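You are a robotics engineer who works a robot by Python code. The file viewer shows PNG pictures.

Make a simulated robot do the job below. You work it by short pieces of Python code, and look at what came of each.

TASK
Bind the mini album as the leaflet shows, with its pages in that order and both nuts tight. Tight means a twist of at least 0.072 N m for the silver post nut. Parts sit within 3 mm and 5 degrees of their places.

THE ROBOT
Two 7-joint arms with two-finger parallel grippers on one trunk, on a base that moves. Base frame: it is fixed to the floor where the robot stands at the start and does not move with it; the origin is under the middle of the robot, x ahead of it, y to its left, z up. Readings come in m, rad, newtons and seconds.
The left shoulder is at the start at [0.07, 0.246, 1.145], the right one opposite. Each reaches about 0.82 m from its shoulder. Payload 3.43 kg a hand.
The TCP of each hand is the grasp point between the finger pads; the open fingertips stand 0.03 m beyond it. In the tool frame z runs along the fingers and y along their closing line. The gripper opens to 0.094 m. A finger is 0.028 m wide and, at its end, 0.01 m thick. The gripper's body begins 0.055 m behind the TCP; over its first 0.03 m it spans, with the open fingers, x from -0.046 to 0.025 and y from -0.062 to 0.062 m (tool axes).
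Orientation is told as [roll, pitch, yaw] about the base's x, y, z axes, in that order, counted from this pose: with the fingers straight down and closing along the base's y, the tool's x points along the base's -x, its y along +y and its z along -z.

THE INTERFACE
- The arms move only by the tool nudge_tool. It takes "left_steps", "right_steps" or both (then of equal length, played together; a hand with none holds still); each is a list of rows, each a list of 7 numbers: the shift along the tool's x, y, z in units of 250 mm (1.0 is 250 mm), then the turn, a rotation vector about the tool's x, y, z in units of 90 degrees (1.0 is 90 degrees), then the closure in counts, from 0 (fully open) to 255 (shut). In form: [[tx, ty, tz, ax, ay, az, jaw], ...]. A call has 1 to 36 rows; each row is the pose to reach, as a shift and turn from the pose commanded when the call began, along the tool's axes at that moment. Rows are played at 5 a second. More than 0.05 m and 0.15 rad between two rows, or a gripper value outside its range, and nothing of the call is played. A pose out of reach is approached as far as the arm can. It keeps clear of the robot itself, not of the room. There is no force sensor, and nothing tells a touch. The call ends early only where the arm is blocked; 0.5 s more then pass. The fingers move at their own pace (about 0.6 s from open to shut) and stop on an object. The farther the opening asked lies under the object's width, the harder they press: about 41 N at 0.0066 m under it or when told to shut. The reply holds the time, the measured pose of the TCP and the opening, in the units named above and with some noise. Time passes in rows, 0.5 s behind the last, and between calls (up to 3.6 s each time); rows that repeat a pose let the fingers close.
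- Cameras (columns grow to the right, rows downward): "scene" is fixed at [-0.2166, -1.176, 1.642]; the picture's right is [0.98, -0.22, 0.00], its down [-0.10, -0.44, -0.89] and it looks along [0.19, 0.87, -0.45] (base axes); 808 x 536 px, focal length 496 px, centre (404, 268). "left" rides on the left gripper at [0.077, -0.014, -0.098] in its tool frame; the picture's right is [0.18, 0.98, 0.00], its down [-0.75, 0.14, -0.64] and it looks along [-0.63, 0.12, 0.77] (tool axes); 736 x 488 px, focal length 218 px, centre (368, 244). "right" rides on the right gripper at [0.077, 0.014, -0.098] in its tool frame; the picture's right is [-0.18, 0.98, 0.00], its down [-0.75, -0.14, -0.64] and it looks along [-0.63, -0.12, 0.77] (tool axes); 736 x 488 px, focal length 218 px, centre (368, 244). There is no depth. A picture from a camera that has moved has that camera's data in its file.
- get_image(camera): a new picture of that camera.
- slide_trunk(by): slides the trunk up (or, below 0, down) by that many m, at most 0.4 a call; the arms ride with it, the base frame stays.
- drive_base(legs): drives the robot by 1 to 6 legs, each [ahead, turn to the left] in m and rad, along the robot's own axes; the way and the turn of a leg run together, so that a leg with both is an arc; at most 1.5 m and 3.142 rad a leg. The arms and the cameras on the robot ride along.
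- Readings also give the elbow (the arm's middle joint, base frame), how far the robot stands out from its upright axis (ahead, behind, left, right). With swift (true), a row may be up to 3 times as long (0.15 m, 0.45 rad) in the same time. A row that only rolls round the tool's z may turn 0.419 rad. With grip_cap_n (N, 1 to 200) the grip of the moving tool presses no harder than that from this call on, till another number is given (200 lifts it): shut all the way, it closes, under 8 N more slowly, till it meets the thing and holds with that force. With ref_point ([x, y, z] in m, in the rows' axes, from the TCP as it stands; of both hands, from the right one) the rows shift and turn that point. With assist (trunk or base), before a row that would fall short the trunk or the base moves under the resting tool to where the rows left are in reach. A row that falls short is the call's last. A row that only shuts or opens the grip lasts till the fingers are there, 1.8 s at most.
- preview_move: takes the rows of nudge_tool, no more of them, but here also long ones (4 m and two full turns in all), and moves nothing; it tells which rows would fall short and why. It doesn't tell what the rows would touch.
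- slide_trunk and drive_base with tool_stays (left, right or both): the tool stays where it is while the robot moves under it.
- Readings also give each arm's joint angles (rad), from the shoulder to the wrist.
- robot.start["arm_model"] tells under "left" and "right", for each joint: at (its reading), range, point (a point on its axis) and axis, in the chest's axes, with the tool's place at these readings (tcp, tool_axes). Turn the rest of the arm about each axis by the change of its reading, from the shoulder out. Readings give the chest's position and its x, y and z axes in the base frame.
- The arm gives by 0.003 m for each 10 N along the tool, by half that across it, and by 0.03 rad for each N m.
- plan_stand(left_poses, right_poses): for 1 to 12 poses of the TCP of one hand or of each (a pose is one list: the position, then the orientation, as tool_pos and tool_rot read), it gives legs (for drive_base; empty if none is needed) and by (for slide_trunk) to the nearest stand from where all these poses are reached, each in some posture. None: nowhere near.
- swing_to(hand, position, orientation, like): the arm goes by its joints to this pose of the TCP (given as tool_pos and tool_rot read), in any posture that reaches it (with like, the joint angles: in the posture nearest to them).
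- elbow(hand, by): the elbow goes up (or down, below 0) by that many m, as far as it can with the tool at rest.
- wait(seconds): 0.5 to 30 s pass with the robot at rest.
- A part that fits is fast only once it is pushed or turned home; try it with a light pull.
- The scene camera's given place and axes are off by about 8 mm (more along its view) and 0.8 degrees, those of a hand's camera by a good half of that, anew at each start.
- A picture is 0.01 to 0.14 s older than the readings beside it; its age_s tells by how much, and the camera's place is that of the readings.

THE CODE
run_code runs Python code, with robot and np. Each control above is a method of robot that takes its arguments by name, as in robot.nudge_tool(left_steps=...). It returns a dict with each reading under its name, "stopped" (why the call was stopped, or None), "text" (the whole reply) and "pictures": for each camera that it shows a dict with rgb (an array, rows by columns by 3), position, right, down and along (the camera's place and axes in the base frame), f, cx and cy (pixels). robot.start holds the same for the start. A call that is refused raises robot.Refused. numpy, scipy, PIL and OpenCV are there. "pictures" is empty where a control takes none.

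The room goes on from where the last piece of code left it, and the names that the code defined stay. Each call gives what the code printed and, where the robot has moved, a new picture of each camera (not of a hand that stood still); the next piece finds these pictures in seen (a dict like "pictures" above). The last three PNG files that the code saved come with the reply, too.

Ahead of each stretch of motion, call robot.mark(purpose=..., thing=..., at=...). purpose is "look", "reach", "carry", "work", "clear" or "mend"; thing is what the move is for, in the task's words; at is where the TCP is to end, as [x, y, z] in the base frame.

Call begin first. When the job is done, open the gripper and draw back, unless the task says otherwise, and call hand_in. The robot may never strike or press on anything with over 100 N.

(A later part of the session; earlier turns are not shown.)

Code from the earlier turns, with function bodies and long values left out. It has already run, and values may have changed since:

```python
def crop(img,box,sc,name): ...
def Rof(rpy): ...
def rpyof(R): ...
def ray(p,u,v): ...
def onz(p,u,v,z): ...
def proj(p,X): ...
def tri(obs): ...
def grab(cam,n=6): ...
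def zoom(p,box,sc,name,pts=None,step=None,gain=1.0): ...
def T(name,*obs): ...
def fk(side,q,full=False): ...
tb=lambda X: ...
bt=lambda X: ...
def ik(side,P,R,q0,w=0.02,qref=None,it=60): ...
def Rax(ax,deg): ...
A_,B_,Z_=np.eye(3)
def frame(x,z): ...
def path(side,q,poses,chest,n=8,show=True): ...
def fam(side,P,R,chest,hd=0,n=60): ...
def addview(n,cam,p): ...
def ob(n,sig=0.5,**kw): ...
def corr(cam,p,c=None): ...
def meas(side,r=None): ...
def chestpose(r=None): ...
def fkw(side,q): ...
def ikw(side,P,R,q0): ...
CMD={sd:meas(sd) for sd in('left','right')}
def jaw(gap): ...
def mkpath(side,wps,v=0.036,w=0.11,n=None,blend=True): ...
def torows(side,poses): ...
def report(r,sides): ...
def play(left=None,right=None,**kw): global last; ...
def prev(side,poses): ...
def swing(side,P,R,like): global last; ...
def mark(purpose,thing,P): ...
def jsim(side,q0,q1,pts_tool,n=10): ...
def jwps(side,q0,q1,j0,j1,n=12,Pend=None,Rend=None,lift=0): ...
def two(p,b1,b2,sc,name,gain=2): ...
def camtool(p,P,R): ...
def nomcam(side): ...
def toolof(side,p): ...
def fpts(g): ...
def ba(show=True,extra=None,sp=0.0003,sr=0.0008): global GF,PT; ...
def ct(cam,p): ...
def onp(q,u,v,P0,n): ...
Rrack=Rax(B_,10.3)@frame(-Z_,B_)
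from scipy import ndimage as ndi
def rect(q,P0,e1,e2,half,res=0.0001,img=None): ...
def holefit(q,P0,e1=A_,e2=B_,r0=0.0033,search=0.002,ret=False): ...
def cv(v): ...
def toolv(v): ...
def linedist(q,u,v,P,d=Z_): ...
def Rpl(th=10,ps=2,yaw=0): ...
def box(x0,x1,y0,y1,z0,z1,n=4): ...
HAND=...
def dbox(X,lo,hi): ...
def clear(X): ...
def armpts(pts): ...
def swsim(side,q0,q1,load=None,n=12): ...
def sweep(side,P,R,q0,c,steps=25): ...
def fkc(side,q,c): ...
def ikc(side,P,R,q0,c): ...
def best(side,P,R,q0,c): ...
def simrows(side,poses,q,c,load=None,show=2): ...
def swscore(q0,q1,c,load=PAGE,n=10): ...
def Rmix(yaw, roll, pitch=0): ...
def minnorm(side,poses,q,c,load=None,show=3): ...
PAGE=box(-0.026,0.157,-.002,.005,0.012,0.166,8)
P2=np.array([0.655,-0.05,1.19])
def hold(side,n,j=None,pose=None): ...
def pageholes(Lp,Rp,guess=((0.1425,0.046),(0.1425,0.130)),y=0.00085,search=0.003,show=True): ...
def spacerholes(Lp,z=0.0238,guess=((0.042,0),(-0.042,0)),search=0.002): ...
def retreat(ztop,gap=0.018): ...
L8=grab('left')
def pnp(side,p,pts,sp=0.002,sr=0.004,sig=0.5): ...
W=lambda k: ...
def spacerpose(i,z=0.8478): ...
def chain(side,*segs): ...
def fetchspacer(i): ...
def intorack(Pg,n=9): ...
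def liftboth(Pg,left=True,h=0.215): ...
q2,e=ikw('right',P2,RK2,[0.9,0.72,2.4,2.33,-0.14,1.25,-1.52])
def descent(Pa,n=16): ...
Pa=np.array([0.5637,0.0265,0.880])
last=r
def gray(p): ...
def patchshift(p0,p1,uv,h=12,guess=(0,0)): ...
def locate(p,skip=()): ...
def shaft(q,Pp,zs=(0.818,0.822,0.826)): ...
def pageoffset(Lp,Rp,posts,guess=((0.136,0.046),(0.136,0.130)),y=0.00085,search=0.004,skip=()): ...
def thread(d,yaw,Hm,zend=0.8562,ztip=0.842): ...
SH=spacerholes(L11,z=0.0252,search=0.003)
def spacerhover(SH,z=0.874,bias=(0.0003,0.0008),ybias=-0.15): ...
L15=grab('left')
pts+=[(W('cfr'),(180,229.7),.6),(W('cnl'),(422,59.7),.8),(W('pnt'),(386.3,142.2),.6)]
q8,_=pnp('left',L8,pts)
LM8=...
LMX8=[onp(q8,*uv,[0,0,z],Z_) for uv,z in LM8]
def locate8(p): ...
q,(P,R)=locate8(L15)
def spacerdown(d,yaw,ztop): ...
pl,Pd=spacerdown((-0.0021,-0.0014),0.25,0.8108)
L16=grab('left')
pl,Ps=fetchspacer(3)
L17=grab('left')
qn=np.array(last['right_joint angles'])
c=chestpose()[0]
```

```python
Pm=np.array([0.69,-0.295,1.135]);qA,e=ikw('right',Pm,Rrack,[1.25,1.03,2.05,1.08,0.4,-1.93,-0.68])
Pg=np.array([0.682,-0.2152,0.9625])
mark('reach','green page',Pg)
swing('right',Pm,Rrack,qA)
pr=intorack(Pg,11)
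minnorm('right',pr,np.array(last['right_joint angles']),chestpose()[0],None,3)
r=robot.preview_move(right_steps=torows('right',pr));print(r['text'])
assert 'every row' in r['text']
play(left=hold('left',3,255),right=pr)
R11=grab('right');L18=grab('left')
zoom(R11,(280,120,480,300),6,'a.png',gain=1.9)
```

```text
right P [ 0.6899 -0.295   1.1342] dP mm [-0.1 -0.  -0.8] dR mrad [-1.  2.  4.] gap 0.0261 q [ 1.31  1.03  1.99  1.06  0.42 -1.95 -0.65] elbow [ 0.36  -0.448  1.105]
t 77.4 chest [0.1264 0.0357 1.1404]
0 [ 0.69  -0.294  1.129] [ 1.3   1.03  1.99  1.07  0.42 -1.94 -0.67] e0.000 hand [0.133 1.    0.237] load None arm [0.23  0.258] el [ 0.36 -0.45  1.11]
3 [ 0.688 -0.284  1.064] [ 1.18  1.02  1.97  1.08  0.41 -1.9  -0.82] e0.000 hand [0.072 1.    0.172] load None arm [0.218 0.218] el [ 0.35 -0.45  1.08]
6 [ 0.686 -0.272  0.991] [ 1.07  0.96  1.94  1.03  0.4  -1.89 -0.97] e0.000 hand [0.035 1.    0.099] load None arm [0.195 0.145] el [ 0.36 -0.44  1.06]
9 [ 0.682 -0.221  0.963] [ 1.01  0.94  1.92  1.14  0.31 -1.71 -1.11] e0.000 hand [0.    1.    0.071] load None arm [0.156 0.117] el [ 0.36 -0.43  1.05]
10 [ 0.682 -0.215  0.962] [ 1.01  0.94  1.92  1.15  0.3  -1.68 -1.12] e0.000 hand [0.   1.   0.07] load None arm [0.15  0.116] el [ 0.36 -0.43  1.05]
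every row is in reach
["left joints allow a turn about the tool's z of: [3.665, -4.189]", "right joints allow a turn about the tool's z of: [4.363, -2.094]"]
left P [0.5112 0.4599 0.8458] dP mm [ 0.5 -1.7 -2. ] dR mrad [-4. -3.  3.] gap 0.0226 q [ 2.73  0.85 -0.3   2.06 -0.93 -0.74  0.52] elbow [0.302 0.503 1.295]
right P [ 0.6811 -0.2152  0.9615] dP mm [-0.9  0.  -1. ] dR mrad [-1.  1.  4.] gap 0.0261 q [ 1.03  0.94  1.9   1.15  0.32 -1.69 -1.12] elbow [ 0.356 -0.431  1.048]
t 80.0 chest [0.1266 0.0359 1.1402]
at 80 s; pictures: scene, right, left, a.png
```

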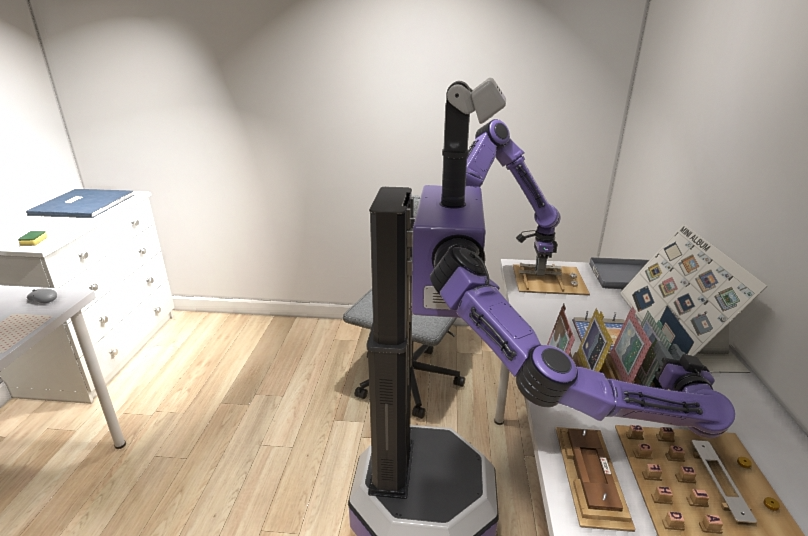

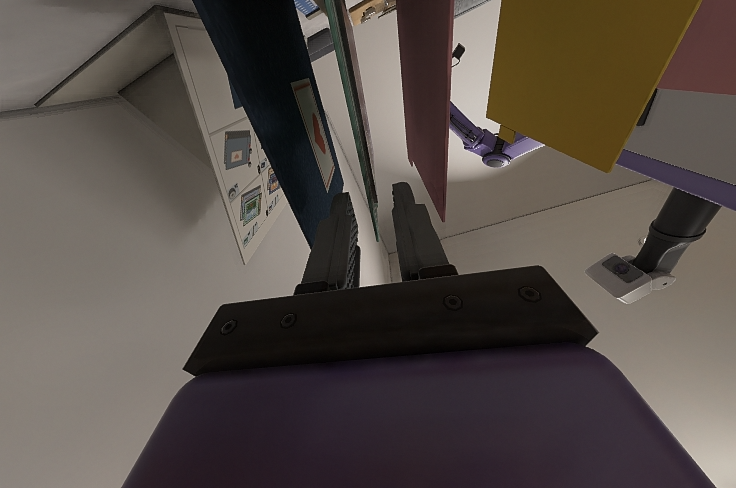

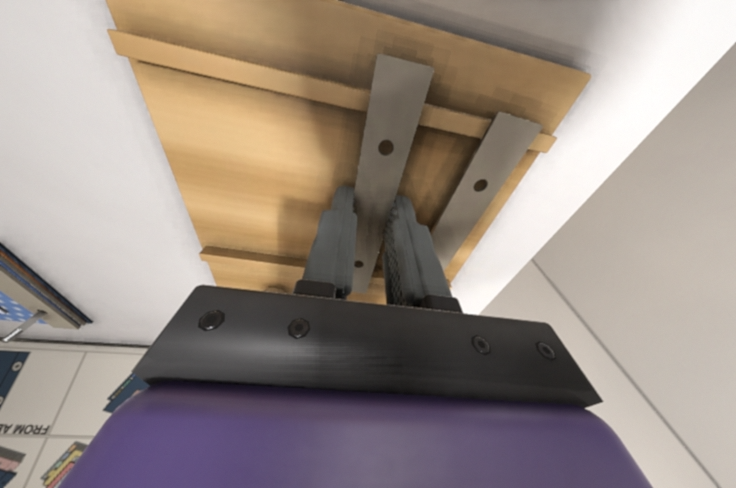

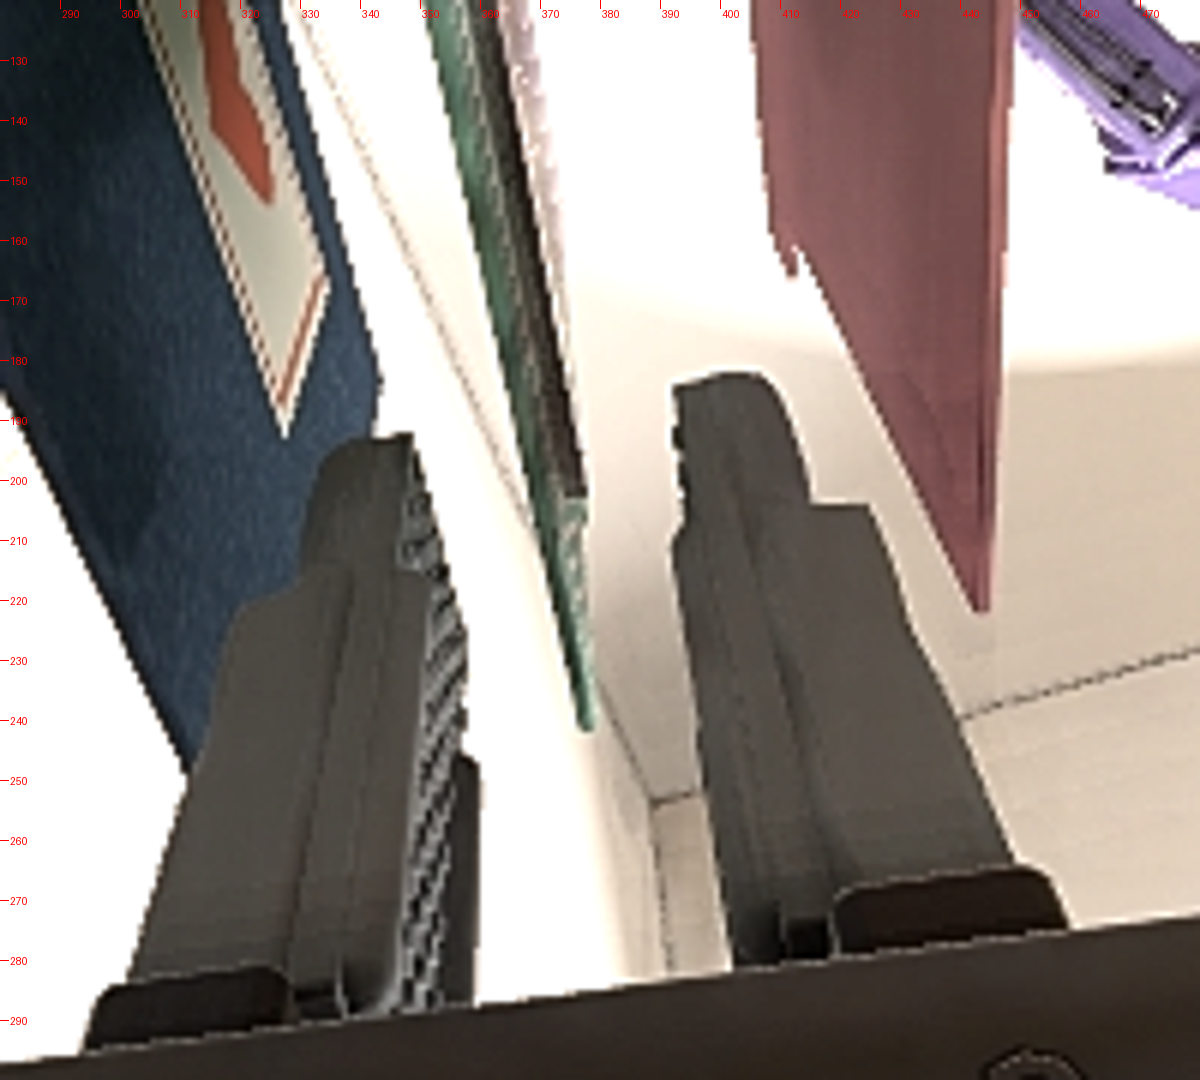

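```python
pl,pr=liftboth(Pg,h=0.228)
mark('carry','green page',[0.563,0.0275,0.856])
play(left=pl,right=pr)
L19=grab('left')
two(L19,(145,45,250,110),(185,190,270,260),7.5,'a.png',gain=1.3)
qn=np.array(last['right_joint angles']);c=chestpose()[0]
sv=CMD['right']
for Pk,Rk in[([0.69,-0.03,1.17],Rmix(22,30)),([0.66,0.01,1.16],Rmix(15,22)),([0.68,-0.01,1.15],Rmix(20,22,-8)),([0.70,-0.05,1.19],Rmix(22,25,-15))]:
    f=sweep('right',Pk,Rk,q2,c);print(Pk)
    for b in f[:14:2]:
        if b[0][2]>2.25 or b[0][2]<1.8:continue
        CMD['right']=(np.array(Pk),Rk);pp=descent(Pa);qq=b[0];mn=1
        for P,R,_ in pp:
            qq,e=ikc('right',P,R,qq,c);pts=fkc('right',qq,c)[2];mn=min(mn,clear(armpts(pts))[0])
        print('  ',np.round(b[0],2),np.round(b[1][3],2),[float(x) for x in swscore(qn,b[0],c,n=10)],'end elbow',np.round(pts[3],2),mn)
CMD['right']=sv
```

```text
["left joints allow a turn about the tool's z of: [4.189, -3.142]", "right joints allow a turn about the tool's z of: [3.84, -2.618]"]
left P [0.6593 0.2646 0.8743] dP mm [ 2.3 -0.4 -1.7] dR mrad [-1.  3. -2.] gap 0.0226 q [ 2.24  0.39  0.36  1.67 -0.53 -0.92  0.79] elbow [0.433 0.38  1.286]
right P [ 0.7246 -0.2149  1.1854] dP mm [ 1.8  0.3 -1.4] dR mrad [ 3.  2. -2.] gap 0.001 q [ 1.44  0.89  1.94  1.08  0.3  -1.72 -0.66] elbow [ 0.392 -0.424  1.123]
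t 83.3 chest [0.1265 0.0358 1.1406]
[0.69, -0.03, 1.17]
   [ 1.09  0.74  2.15  2.19 -0.19  1.13 -1.31] [ 0.4  -0.39  1.05] [0.047, 1.17, 0.082, 0.19] end elbow [ 0.39 -0.3   0.95] 0.012
   [ 1.22  0.8   2.01  2.19 -0.18  1.12 -1.18] [ 0.4  -0.4   1.08] [0.048, 1.17, 0.082, 0.19] end elbow [ 0.42 -0.29  0.98] 0.002
   [ 1.37  0.84  1.87  2.19 -0.18  1.1  -1.06] [ 0.4  -0.41  1.11] [0.049, 1.17, 0.083, 0.19] end elbow [ 0.45 -0.27  1.02] 0.0
[0.66, 0.01, 1.16]
   [ 0.98  0.5   2.15  2.22 -0.54  1.5  -1.35] [ 0.42 -0.33  1.01] [0.035, 1.16, 0.101, 0.24] end elbow [ 0.37 -0.31  0.93] 0.016
   [ 1.12  0.57  2.03  2.22 -0.51  1.51 -1.22] [ 0.43 -0.35  1.04] [0.042, 1.16, 0.104, 0.23] end elbow [ 0.41 -0.3   0.96] 0.007
   [ 1.27  0.62  1.9   2.22 -0.47  1.52 -1.1 ] [ 0.43 -0.36  1.08] [0.045, 1.16, 0.106, 0.23] end elbow [ 0.44 -0.28  1.  ] 0.0
[0.68, -0.01, 1.15]
   [ 0.85  0.61  2.21  2.19 -0.54  1.1  -1.14] [ 0.39 -0.36  0.99] [0.025, 1.15, 0.073, 0.23] end elbow [ 0.35 -0.31  0.91] 0.014
   [ 0.99  0.68  2.08  2.19 -0.55  1.14 -1.01] [ 0.4  -0.38  1.02] [0.033, 1.15, 0.075, 0.22] end elbow [ 0.38 -0.31  0.94] 0.016
   [ 1.13  0.73  1.94  2.19 -0.56  1.17 -0.9 ] [ 0.41 -0.39  1.05] [0.034, 1.15, 0.078, 0.22] end elbow [ 0.41 -0.3   0.97] 0.006
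[0.7, -0.05, 1.19]
   [ 0.99  0.78  2.18  2.16 -0.51  0.89 -0.91] [ 0.38 -0.4   1.03] [0.035, 1.188, 0.057, 0.19] end elbow [ 0.37 -0.31  0.93] 0.016
   [ 1.12  0.84  2.04  2.16 -0.54  0.93 -0.79] [ 0.39 -0.41  1.06] [0.036, 1.188, 0.06, 0.18] end elbow [ 0.4  -0.3   0.96] 0.01
   [ 1.26  0.88  1.89  2.16 -0.57  0.96 -0.69] [ 0.39 -0.42  1.09] [0.037, 1.188, 0.062, 0.18] end elbow [ 0.43 -0.29  0.99] 0.0
at 83 s; pictures: scene, right, left, a.png
```

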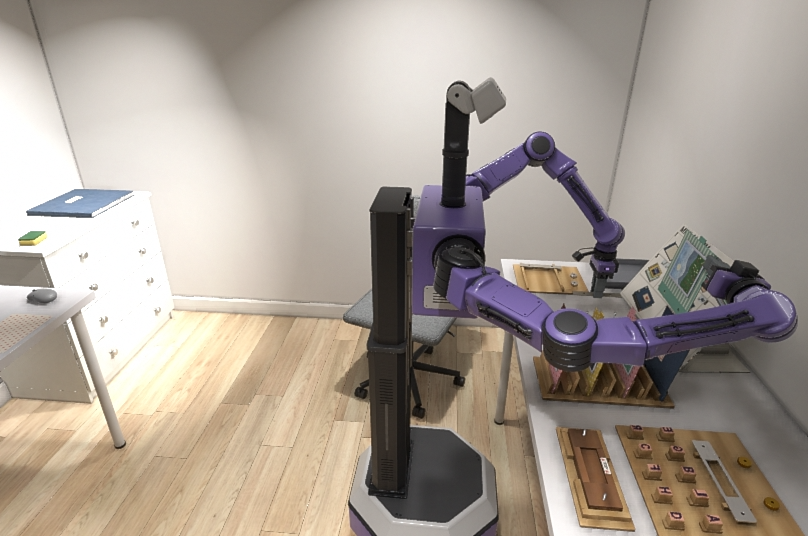

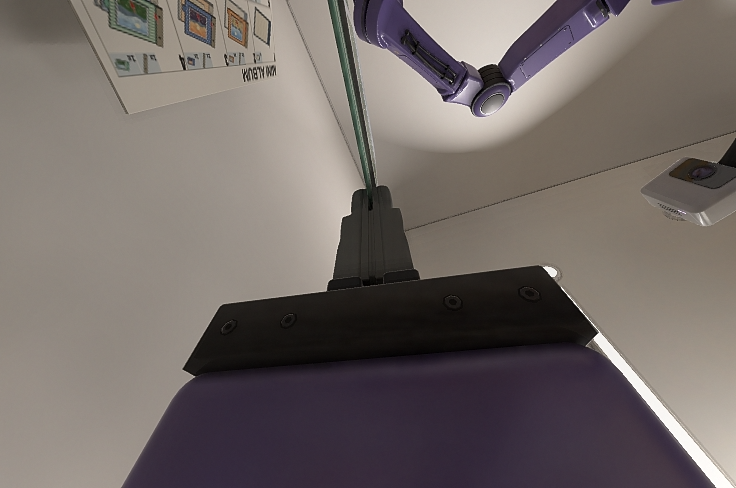

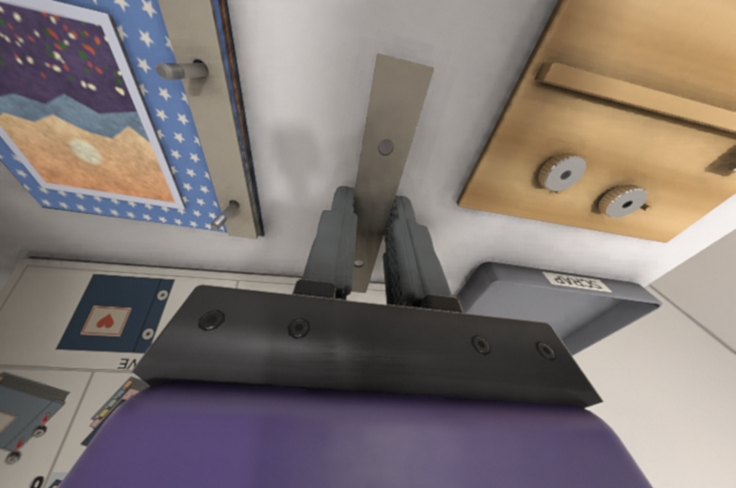

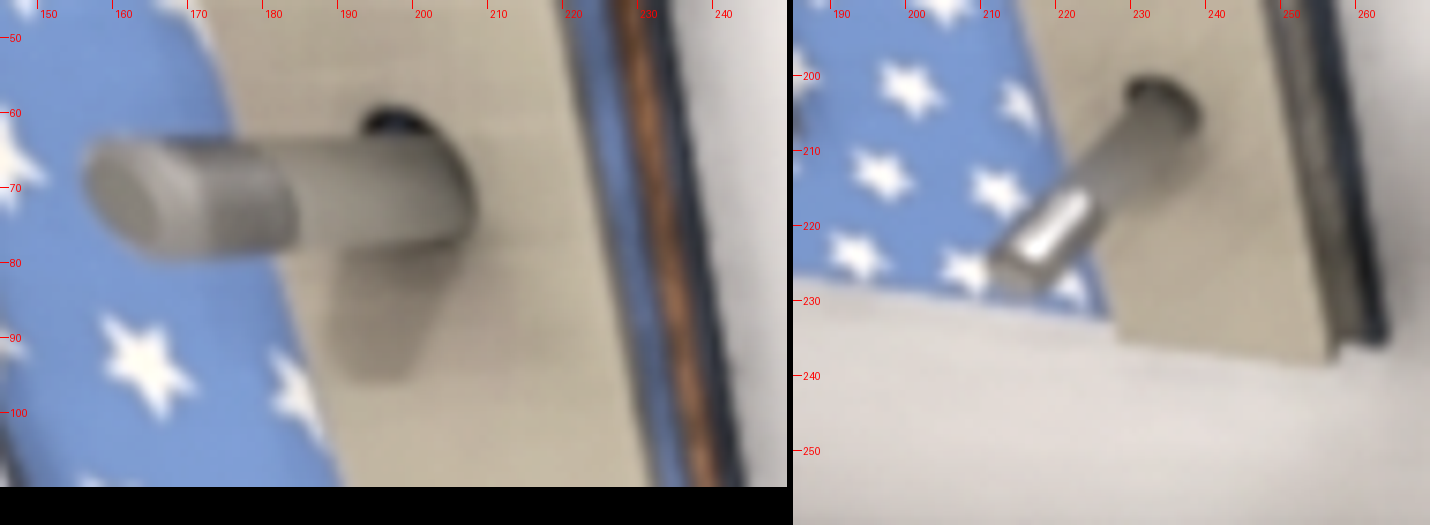

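```python
PK=np.array([0.70,-0.05,1.19]);RK=Rmix(22,25,-15)
qK,e=ikw('right',PK,RK,[0.95,0.76,2.22,2.16,-0.5,0.88,-0.94]);print(qK)
swing('right',PK,RK,qK)
q,_=locate(L19)
POSTS=np.array([onp(q,161.7,72.2,[0,0,.842],Z_),onp(q,215.3,226.3,[0,0,.842],Z_)]);print(POSTS,shaft(q,POSTS[0],(0.824,0.828,0.836)),shaft(q,POSTS[1],(0.824,0.828,0.836)))
Pa=np.array([0.5625,0.0272,0.880]);pp=descent(Pa)
minnorm('right',pp,np.array(last['right_joint angles']),chestpose()[0],PAGE,2);
```

```text
[ 0.9516  0.7632  2.2146  2.1554 -0.4976  0.8859 -0.9491]
right P [ 0.7001 -0.05    1.1897] dP mm [ 0.1  0.  -0.3] dR mrad [-1.  1. -4.] gap 0.001 q [ 2.11  0.8   1.01  2.16 -0.65  1.16 -0.16] elbow [ 0.385 -0.409  1.238]
t 87.2 chest [0.1265 0.0359 1.14  ]
9 features pnp [ 1.4  0.6 -0.3  0.6  1.8 -2.2] res [0.1 0.2 0.2 0.4 0.2 0.4 0.3 0.9 0.1]
[[0.607  0.1617 0.842 ]
 [0.6908 0.164  0.842 ]] (array([-0.97, -0.23,  0.  ]), [[-2.9, 3.0], [-2.7, 2.9], [-2.9, 3.2]]) (array([-0.64, -0.77,  0.  ]), [[-4.4, 2.9], [-2.7, 2.9], [-2.9, 3.5]])
0 [ 0.696 -0.048  1.187] [ 2.11  0.8   1.01  2.17 -0.65  1.18 -0.17] e0.000 hand [0.072 1.    0.267] load [0.179 1.    0.327] arm [0.099 0.294] el [ 0.39 -0.4   1.24]
2 [ 0.666 -0.031  1.167] [ 2.11  0.73  1.02  2.26 -0.57  1.41 -0.28] e0.000 hand [0.069 0.311 0.262] load [0.168 1.    0.313] arm [0.09  0.285] el [ 0.4  -0.39  1.25]
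4 [ 0.619 -0.005  1.134] [ 2.1   0.55  1.06  2.36 -0.5   1.8  -0.4 ] e0.000 hand [0.079 0.305 0.256] load [0.146 0.248 0.288] arm [0.082 0.272] el [ 0.42 -0.34  1.26]
6 [0.571 0.021 1.101] [ 2.1   0.32  1.12  2.38 -0.43  2.17 -0.46] e0.000 hand [0.07  0.285 0.248] load [0.12  0.169 0.258] arm [0.105 0.261] el [ 0.44 -0.28  1.27]
8 [0.55  0.032 1.048] [ 2.06  0.12  1.04  2.34 -0.49  2.38 -0.38] e0.000 hand [0.027 0.272 0.198] load [0.075 0.15  0.204] arm [0.089 0.229] el [ 0.46 -0.22  1.26]
10 [0.542 0.035 0.985] [ 1.97 -0.06  0.9   2.25 -0.58  2.52 -0.28] e0.000 hand [0.026 0.243 0.135] load [0.055 0.12  0.145] arm [0.06  0.166] el [ 0.46 -0.17  1.24]
12 [0.553 0.031 0.924] [ 1.84 -0.16  0.74  2.11 -0.67  2.53 -0.18] e0.000 hand [0.026 0.199 0.073] load [0.052 0.077 0.089] arm [0.024 0.1  ] el [ 0.47 -0.15  1.19]
14 [0.562 0.028 0.885] [ 1.73 -0.19  0.66  2.   -0.72  2.52 -0.13] e0.000 hand [0.021 0.17  0.033] load [0.051 0.049 0.052] arm [0.01 0.06] el [ 0.47 -0.14  1.16]
15 [0.562 0.027 0.88 ] [ 1.72 -0.2   0.65  1.99 -0.72  2.51 -0.12] e0.000 hand [0.021 0.167 0.028] load [0.05  0.046 0.047] arm [0.01  0.055] el [ 0.47 -0.14  1.16]
at 87 s; pictures: scene, right
```

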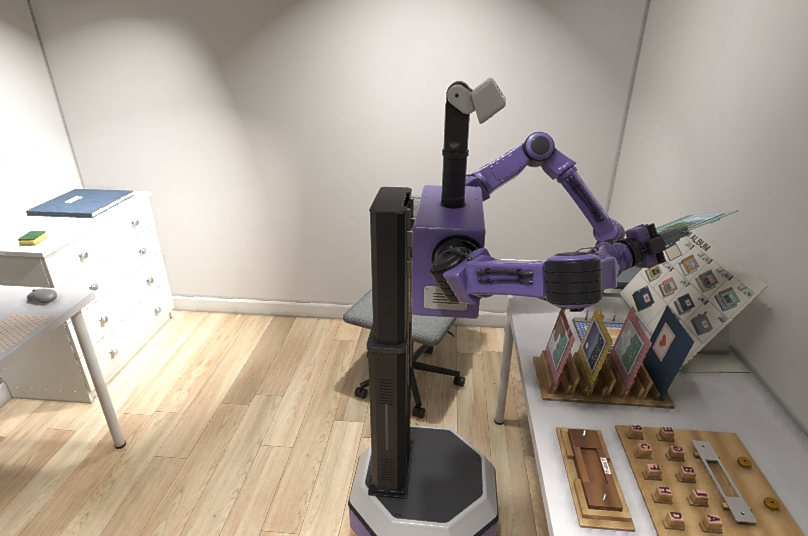

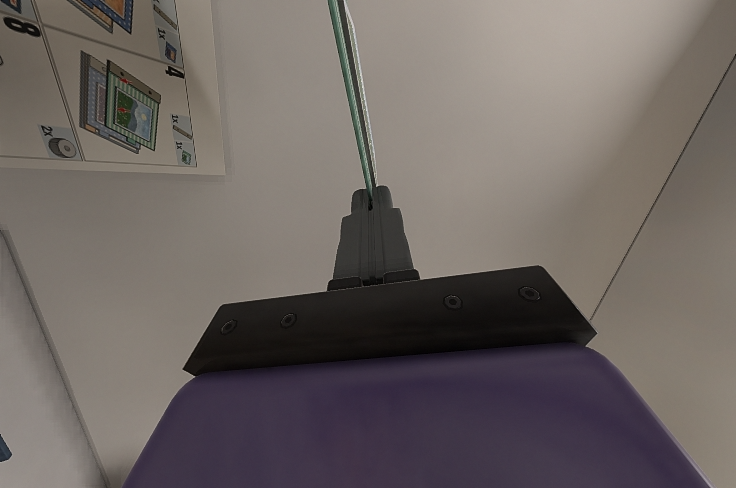

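```python
r=robot.elbow(hand='right',by=-0.225);last=r;report(r,['right'])
def overposts(hm=(0.1362,0,0.089),z=0.880,th=10,ps=2):
    yaw=np.degrees(np.arctan2(*(POSTS[1]-POSTS[0])[[1,0]]))-0.2;R=Rpl(th,ps,yaw)
    P=POSTS.mean(0)-R@np.array(hm);P[2]=z;return P,R
def descent(Pa,Ra,n=17):
    return mkpath('right',[([0.555,0.03,1.095],Rmix(3,13,2),None),([0.54,0.036,0.97],Rpl(10,4),None),(Pa+[-0.003,0.002,0.022],Ra,None),(Pa,Ra,None)],n=n)
Pa,Ra=overposts();print(Pa);pp=descent(Pa,Ra)
minnorm('right',pp,np.array(last['right_joint angles']),chestpose()[0],PAGE,2)
r=robot.preview_move(right_steps=torows('right',pp));print(r['text'])
assert 'every row' in r['text'] and tb(last['right_elbow'])[2]<1.04
play(right=pp)
L20=grab('left');R12=grab('right')
d,yaw,Hm,q=pageoffset(L20,R12,POSTS,skip=(7,));print(d,yaw,Hm)
two(L20,(110,35,235,100),(180,190,270,270),7,'a.png',gain=1.3)
print(shaft(q,POSTS[0],(0.82,0.823)),shaft(q,POSTS[1],(0.82,0.823)))
```

```text
right P [ 0.7004 -0.0495  1.1897] dP mm [ 0.4  0.5 -0.3] dR mrad [-2.  2. -2.] gap 0.001 q [ 0.92  0.75  2.24  2.15 -0.49  0.88 -0.98] elbow [ 0.382 -0.392  1.018]
t 89.3 chest [0.1266 0.0357 1.1415]
[0.564  0.0266 0.88  ]
0 [ 0.697 -0.048  1.188] [ 0.92  0.74  2.24  2.17 -0.5   0.91 -0.99] e0.000 hand [0.072 1.    0.267] load [0.179 1.    0.328] arm [0.054 0.149] el [ 0.38 -0.39  1.02]
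2 [ 0.67  -0.033  1.17 ] [ 0.89  0.69  2.2   2.25 -0.61  1.14 -1.06] e0.000 hand [0.068 0.311 0.262] load [0.171 1.    0.315] arm [0.039 0.137] el [ 0.39 -0.38  1.  ]
4 [ 0.624 -0.008  1.14 ] [ 0.84  0.57  2.1   2.35 -0.84  1.53 -1.2 ] e0.000 hand [0.076 0.302 0.255] load [0.152 1.    0.294] arm [0.022 0.114] el [ 0.39 -0.35  0.98]
6 [0.578 0.017 1.11 ] [ 0.8   0.4   1.97  2.38 -1.14  1.92 -1.38] e0.000 hand [0.073 0.331 0.25 ] load [0.128 0.172 0.271] arm [0.02  0.089] el [ 0.4  -0.3   0.96]
8 [0.551 0.031 1.066] [ 0.72  0.33  1.85  2.35 -1.38  2.09 -1.4 ] e0.000 hand [0.039 0.281 0.214] load [0.09  0.161 0.225] arm [0.032 0.067] el [ 0.39 -0.28  0.93]
10 [0.544 0.034 1.006] [ 0.65  0.36  1.74  2.28 -1.48  2.05 -1.23] e0.000 hand [0.024 0.253 0.155] load [0.057 0.131 0.166] arm [0.042 0.074] el [ 0.37 -0.29  0.92]
12 [0.547 0.033 0.947] [ 0.63  0.41  1.64  2.17 -1.51  1.99 -1.01] e0.000 hand [0.027 0.217 0.097] load [0.054 0.096 0.11 ] arm [0.043 0.071] el [ 0.36 -0.3   0.92]
14 [0.562 0.028 0.898] [ 0.64  0.44  1.56  2.04 -1.5   1.88 -0.8 ] e0.000 hand [0.019 0.178 0.046] load [0.052 0.059 0.065] arm [0.031 0.072] el [ 0.36 -0.31  0.92]
16 [0.564 0.027 0.88 ] [ 0.64  0.44  1.54  1.99 -1.5   1.86 -0.74] e0.000 hand [0.017 0.166 0.028] load [0.05  0.048 0.047] arm [0.03  0.055] el [ 0.35 -0.31  0.92]
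every row is in reach
["right joints allow a turn about the tool's z of: [3.665, -2.269]"]
right P [0.5639 0.0254 0.8824] dP mm [-0.1 -1.2  2.4] dR mrad [-1.  2.  2.] gap 0.001 q [ 0.7   0.45  1.49  2.   -1.48  1.92 -0.74] elbow [ 0.366 -0.313  0.933]
t 93.0 chest [0.1265 0.0356 1.142 ]
8 features pnp [ 1.4  0.2 -0.4 -0.   1.  -0.8] res [0.2 0.3 0.2 0.2 0.  0.2 0.2 0.1]
hole [0.6071 0.1602 0.8567] tool [0.1357 0.0008 0.0455] D 7.42 rms 0.05 px [129.946   74.5968]
hole [0.6914 0.1626 0.8535] tool [0.1359 0.0009 0.1299] D 7.33 rms 0.13 px [203.6486 237.7451]
scale 0.9928 raw offset mm [[-0.1, 1.5, -14.7], [-0.7, 1.4, -11.5]] scaled [[0.0, 0.8, -15.5], [0.1, 0.8, -12.3]]
[-0.0001  0.001  -0.0136] -0.02206852929575895 [[0.607  0.1607 0.8573]
 [0.6909 0.163  0.854 ]]
(array([-0.97, -0.23,  0.  ]), [[-2.6, 3.4], [-2.6, 3.4]]) (array([-0.64, -0.77,  0.  ]), [[-2.6, 3.6], [-2.6, 3.7]])
at 93 s; pictures: scene, right, a.png
```

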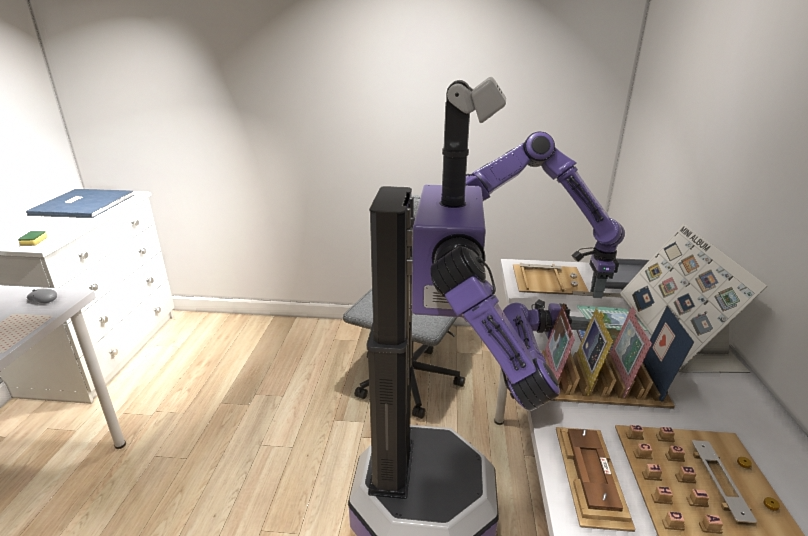

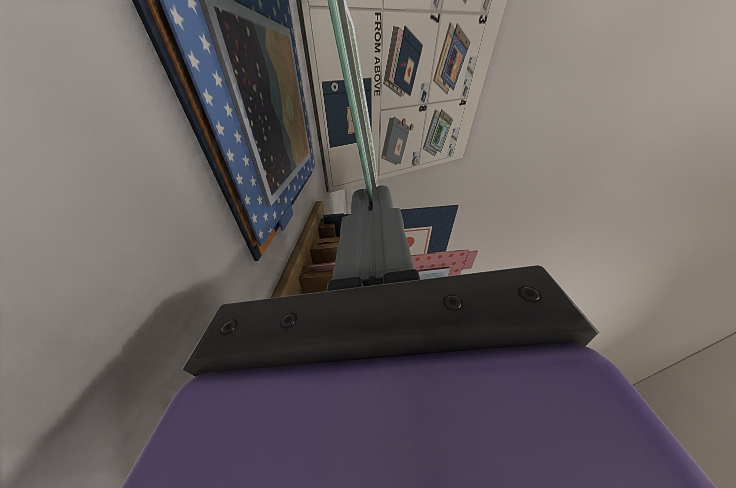

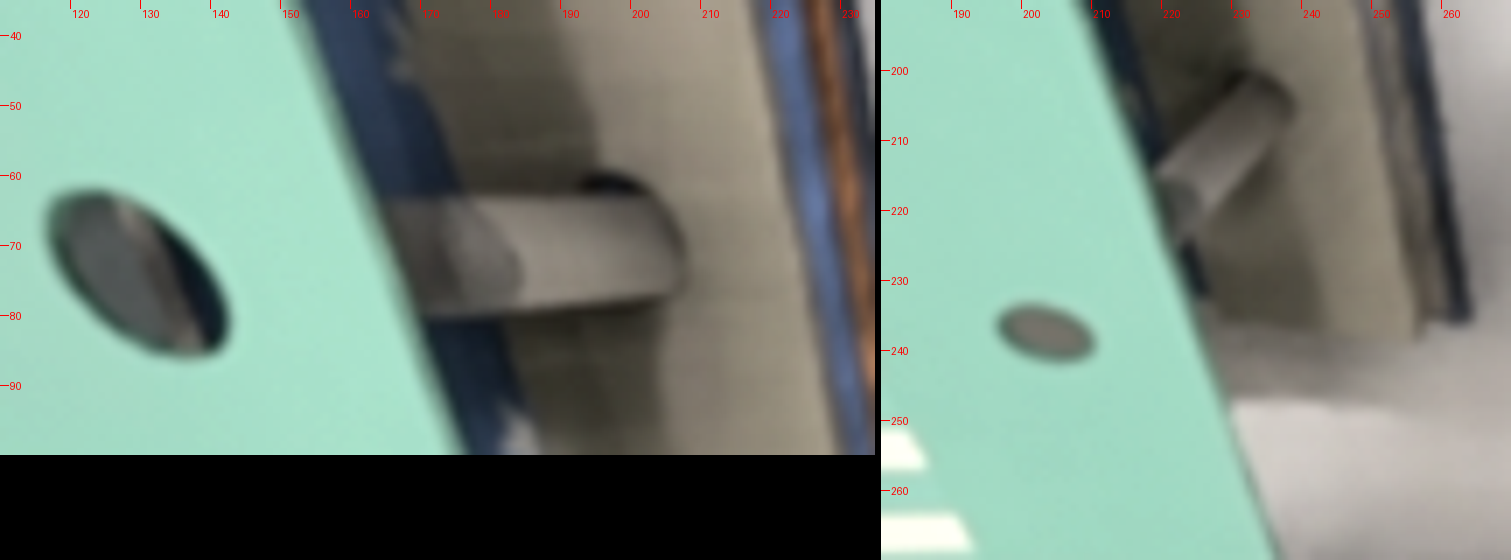

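```python
play(right=thread(np.array([-0.0004,0.0005]),0,Hm,zend=0.856))
L21=grab('left')
two(L21,(145,40,250,105),(185,190,270,260),7.5,'a.png',gain=1.2)
```

```text
["right joints allow a turn about the tool's z of: [3.665, -2.269]"]
right P [0.5636 0.0266 0.858 ] dP mm [-0.  -0.6  2. ] dR mrad [2. 2. 1.] gap 0.001 q [ 0.68  0.43  1.47  1.93 -1.5   1.89 -0.67] elbow [ 0.361 -0.308  0.927]
t 95.1 chest [0.1266 0.0357 1.1412]
at 95 s; pictures: scene, right, a.png
```

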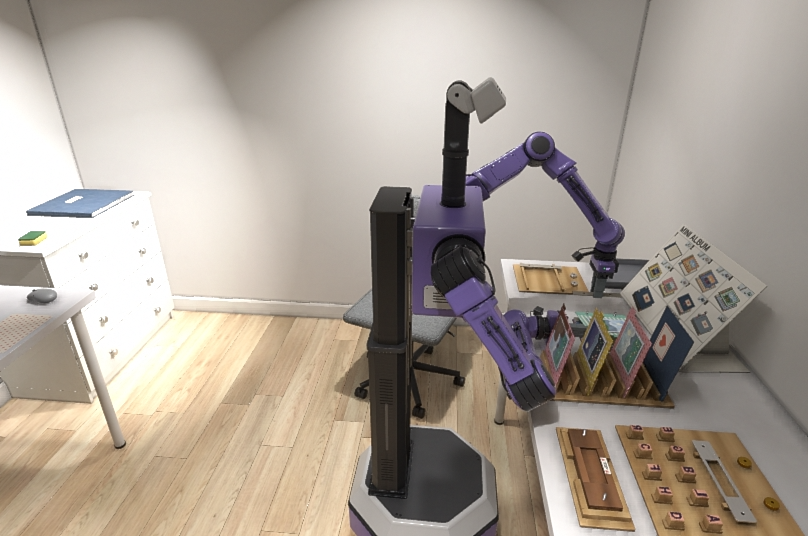

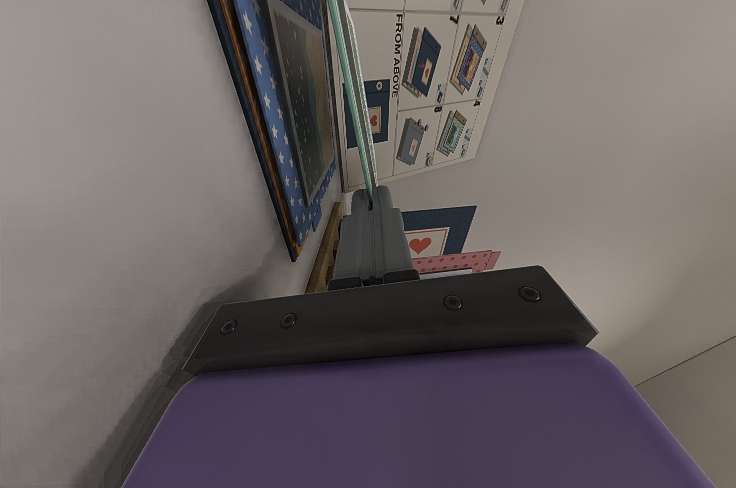

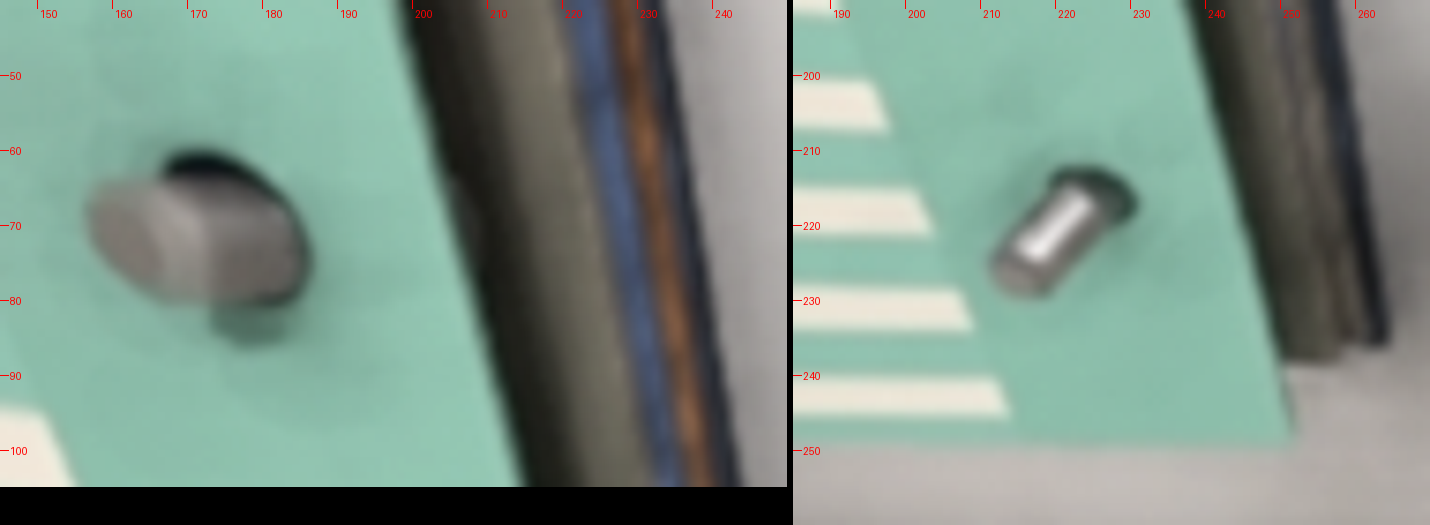

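```python
SH=spacerholes(L18,z=0.0252,search=0.003)
Ph,Rs=spacerhover(SH,0.877,bias=(-0.0003,0.0002),ybias=-0.1)
pr=retreat(0.812)
r=robot.preview_move(right_steps=torows('right',pr));print(r['text'])
assert 'every row' in r['text']
pl=hold('left',13)+mkpath('left',[((Ph+CMD['left'][0])/2+[0,0,0.006],None,None),(Ph,Rs,None)],n=10)
mark('clear','green page',P2)
play(left=pl,right=pr)
L22=grab('left')
q,(P,R)=locate8(L22);print(P,R[1,0])
print('holes',[P+R@h for h in SH],'posts',POSTS,'post px',proj(q,POSTS[0]))
two(L22,(395,40,440,75),(360,125,410,165),14,'a.png',gain=1.3)
```

```text
hole tool [ 0.0402 -0.0002  0.0252] D 7.52 rms 0.04 [386.0008 147.9012]
hole tool [-0.0441 -0.0002  0.0252] D 6.94 rms 0.24 [358.7321 264.3314]
spacing 0.08428937743528869
hover [0.6469 0.1631 0.877 ] 1.468148892867534
every row is in reach
["left joints allow a turn about the tool's z of: [4.538, -2.618]", "right joints allow a turn about the tool's z of: [4.712, -3.491]"]
left P [0.6488 0.1618 0.8756] dP mm [ 1.9 -1.3 -1.4] dR mrad [ 4.  2. -2.] gap 0.0226 q [ 2.21  0.16  0.46  1.64 -0.45 -0.9   0.97] elbow [0.45 0.31 1.29]
right P [ 0.6555 -0.0495  1.1896] dP mm [ 0.5  0.5 -0.4] dR mrad [ 4.  0. -3.] gap 0.0259 q [ 1.09  0.84  2.21  2.33 -0.13  1.21 -1.33] elbow [ 0.383 -0.413  1.059]
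t 101.4 chest [0.1264 0.0356 1.142 ]
10 features pnp [ 0.4 -0.5  0.8 -1.8  2.4  0.8] res [0.2 0.1 0.1 0.1 0.2 0.6 0.  0.3 0.1 0.1]
[0.6477 0.1632 0.875 ] -0.02276361729865537
holes [array([0.6075, 0.1622, 0.8499]), array([0.6917, 0.1641, 0.8497])] posts [[0.607  0.1617 0.842 ]
 [0.6908 0.164  0.842 ]] post px [384.3409 142.2766]
at 101 s; pictures: scene, right, left, a.png
```

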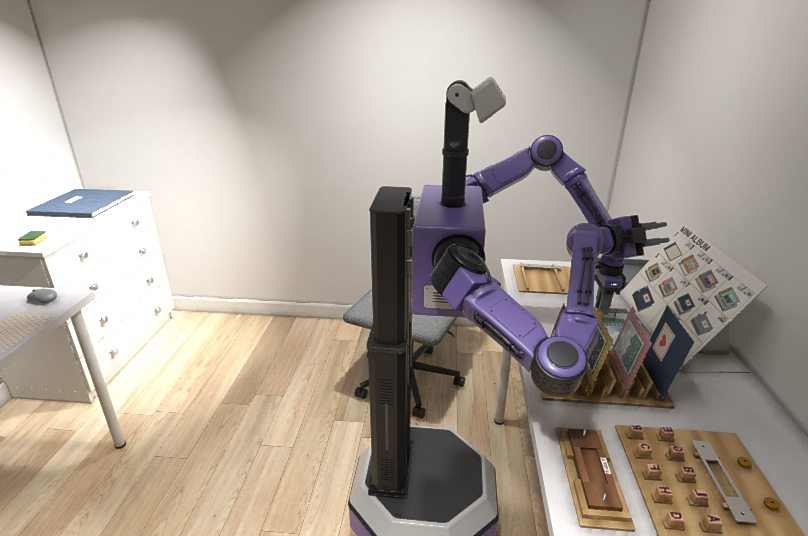

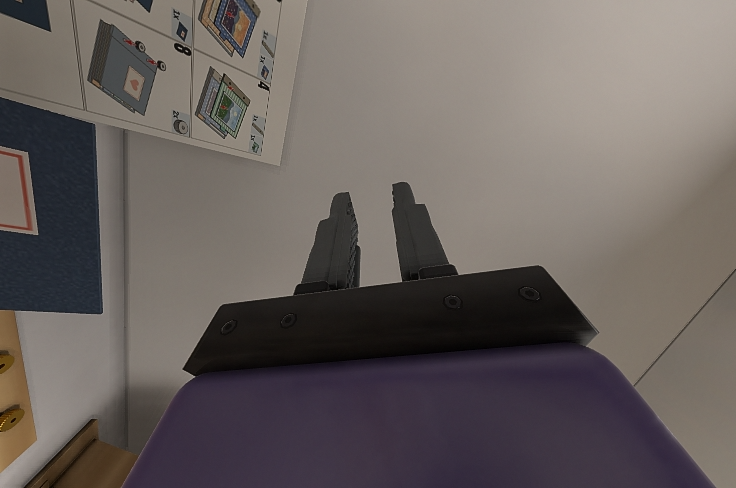

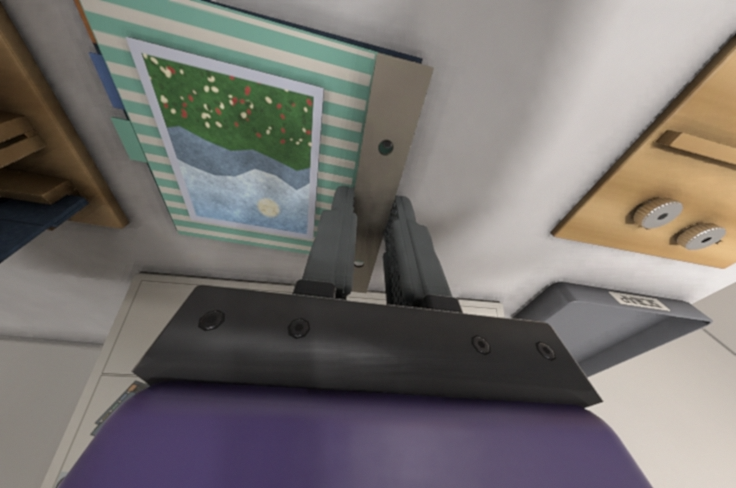

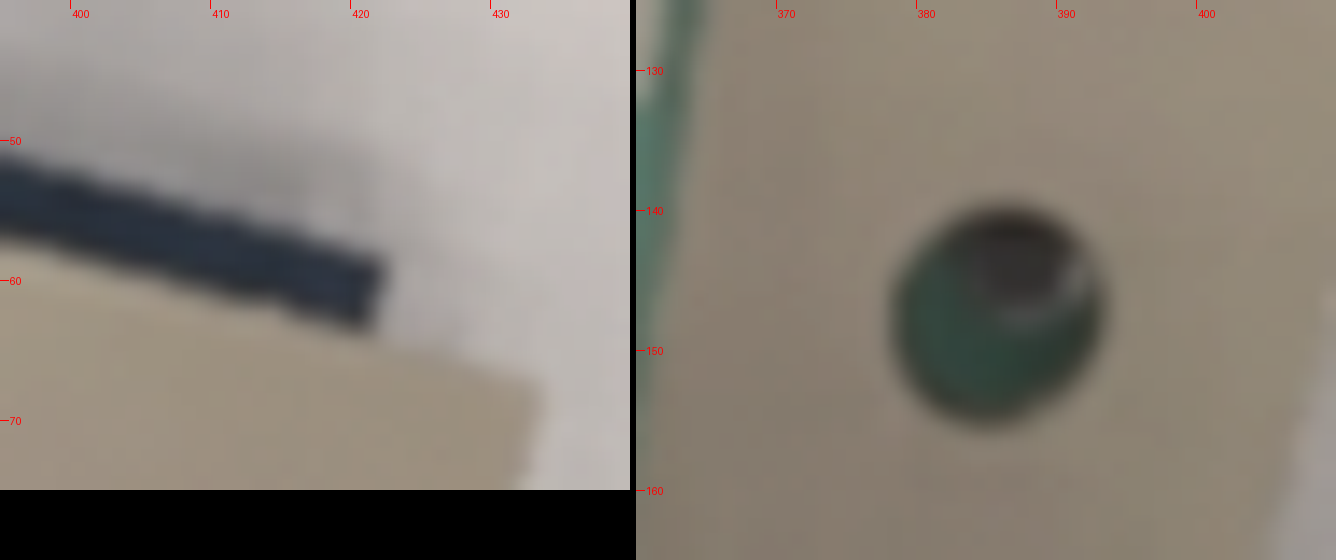

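```python
def nearedge(q,z=0.8015,b0=0.075,b1=0.165,a0=0.571):
    im,x,y=rect(q,np.array([a0,(b0+b1)/2,z]),B_,A_,((b1-b0)/2,0.007),0.0001)
    g=ndi.gaussian_filter(im.mean(2),(2,10));d=np.gradient(g,axis=0)
    ys=y[np.argmin(d[5:-5],axis=0)+5];p=np.polyfit(x,ys,1);r_=ys-np.polyval(p,x);k=np.abs(r_)<2.5*r_.std();p=np.polyfit(x[k],ys[k],1)
    return round(a0+p[1],4),'yaw',round(-np.degrees(p[0]),2),round(r_.std()*1000,2)
q15,_=locate8(L15)
print(nearedge(q8),nearedge(q15),nearedge(q))
for qq,uv in((q8,(421.7,59.5)),(q15,(417.5,54.3)),(q,(422.7,58.3))):print(onp(qq,*uv,[0,0,.8015],Z_))
print(onp(q,387.3,143,[0,0,.842],Z_))
```

```text
10 features pnp [ 0.7 -0.8  2.2 -0.4  3.1  1.1] res [0.1 0.1 0.3 0.2 0.4 0.2 0.1 0.3 0.2 0. ]
(np.float64(0.5707), 'yaw', np.float64(0.27), np.float64(0.03)) (np.float64(0.5705), 'yaw', np.float64(0.5), np.float64(0.03)) (np.float64(0.5699), 'yaw', np.float64(0.87), np.float64(0.03))
[0.5705 0.1775 0.8015]
[0.57   0.1764 0.8015]
[0.5689 0.1768 0.8015]
[0.607  0.1633 0.842 ]
at 101 s; pictures: none, as the robot has not moved
```

```python
pl,Pd=spacerdown((-0.0006,0.0007),-0.3,0.8154)
mark('carry','third spacer',Pd)
play(left=pl)
L23=grab('left');print(toolof('left',L23))
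zoom(L23,(320,110,440,310),5,'a.png',gain=1.5)
```

```text
["left joints allow a turn about the tool's z of: [4.538, -2.618]"]
left P [0.6472 0.1623 0.8481] dP mm [ 0.9 -1.5 -0.3] dR mrad [4. 2. 3.] gap 0.0226 q [ 2.14  0.15  0.45  1.62 -0.5  -0.85  0.98] elbow [0.459 0.306 1.277]
t 103.6 chest [0.1265 0.0356 1.141 ]
(array([0.646 , 0.1627, 0.8485]), array([[-0.9997, -0.0225, -0.0029],
       [-0.0225,  0.9997,  0.0013],
       [ 0.0029,  0.0014, -1.    ]]))
at 104 s; pictures: scene, left, a.png
```

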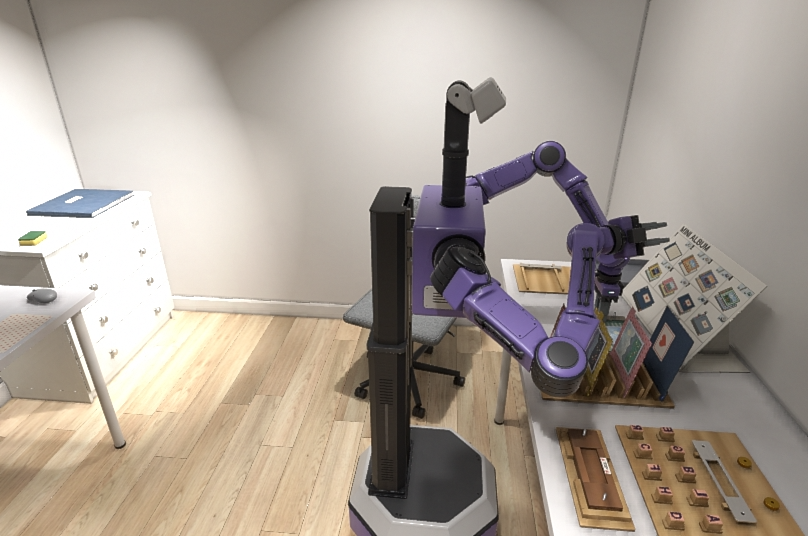

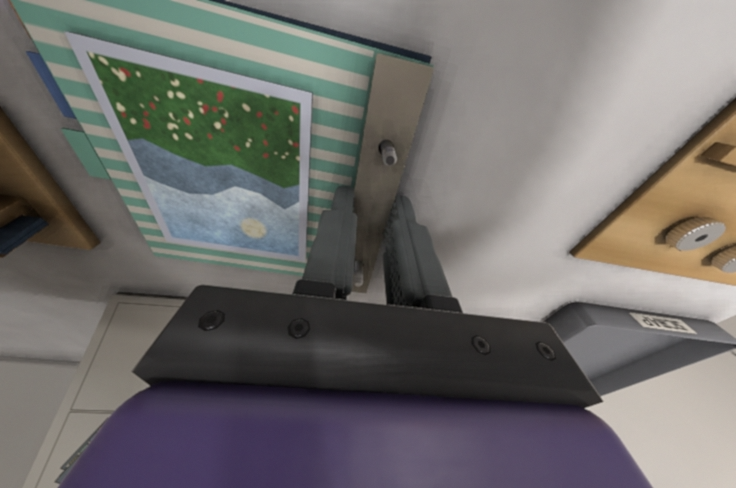

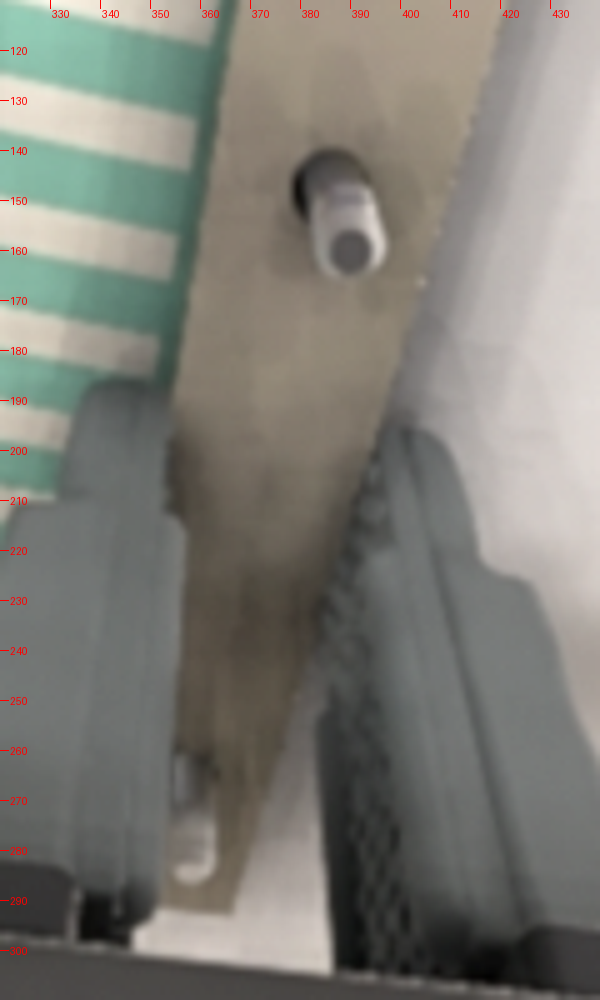

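```python
pl,Ps=fetchspacer(4)
mark('reach','fourth spacer',Ps)
play(left=pl)
L24=grab('left');hs=spacerholes(L24,z=0.0255,search=0.003)
assert abs(hs[0][1])<0.003 and abs(hs[1][1])<0.003
qn=np.array(last['right_joint angles']);c=chestpose()[0]
Pm=np.array([0.57,-0.30,1.11]);qA,e=ikw('right',Pm,Rrack,[1.1,1.45,2.0,1.6,0.45,-1.78,-0.95])
f=sweep('right',Pm,Rrack,qA,c);sc=[swscore(qn,b[0],c,load=HAND[:64],n=14)[0] for b in f[:24:4]];print(qA,sc)
assert min(sc)>0.03
Pg=np.array([0.5535,-0.2152,0.9625])
mark('reach','yellow page',Pg)
swing('right',Pm,Rrack,qA)
pr=intorack(Pg,10)
r=robot.preview_move(right_steps=torows('right',pr));print(r['text'])
assert 'every row' in r['text']
play(left=hold('left',3,255),right=pr)
R13=grab('right');L25=grab('left')
zoom(R13,(280,120,480,300),6,'a.png',gain=1.9)
```

```text
["left joints allow a turn about the tool's z of: [3.491, -4.189]"]
left P [0.5194 0.5149 0.8461] dP mm [-0.6 -0.9 -1.7] dR mrad [ 1. -0.  6.] gap 0.0336 q [ 2.73  0.88 -0.37  1.92 -0.8  -0.77  0.25] elbow [0.299 0.51  1.294]
t 108.0 chest [0.1264 0.0357 1.1413]
hole tool [0.0392 0.0005 0.0255] D 7.50 rms 0.04 [386.8772 149.9472]
hole tool [-0.045   0.0006  0.0255] D 6.93 rms 0.25 [359.4888 265.0256]
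spacing 0.08425935074879383
[ 1.0869  1.5014  1.9937  1.6397  0.5106 -1.7508 -0.909 ] [np.float64(0.069), np.float64(0.065), np.float64(0.063), np.float64(0.063), np.float64(0.064), np.float64(0.063)]
right P [ 0.5689 -0.3004  1.1088] dP mm [-1.1 -0.4 -1.2] dR mrad [0. 1. 0.] gap 0.0259 q [ 1.11  1.5   1.97  1.64  0.51 -1.75 -0.91] elbow [ 0.232 -0.5    1.13 ]
t 111.9 chest [0.1263 0.0355 1.1408]
every row is in reach
["left joints allow a turn about the tool's z of: [3.491, -4.189]", "right joints allow a turn about the tool's z of: [4.363, -1.571]"]
left P [0.5197 0.515  0.8458] dP mm [-0.3 -0.8 -2. ] dR mrad [ 2.  1. -1.] gap 0.0226 q [ 2.73  0.89 -0.37  1.92 -0.81 -0.77  0.24] elbow [0.299 0.511 1.292]
right P [ 0.5548 -0.2137  0.9612] dP mm [ 1.3  1.5 -1.3] dR mrad [ 0. -1.  2.] gap 0.0259 q [ 0.97  1.38  1.73  1.74  0.38 -1.45 -1.4 ] elbow [ 0.259 -0.49   1.098]
t 114.3 chest [0.1264 0.0355 1.1408]
at 114 s; pictures: scene, right, left, a.png
```

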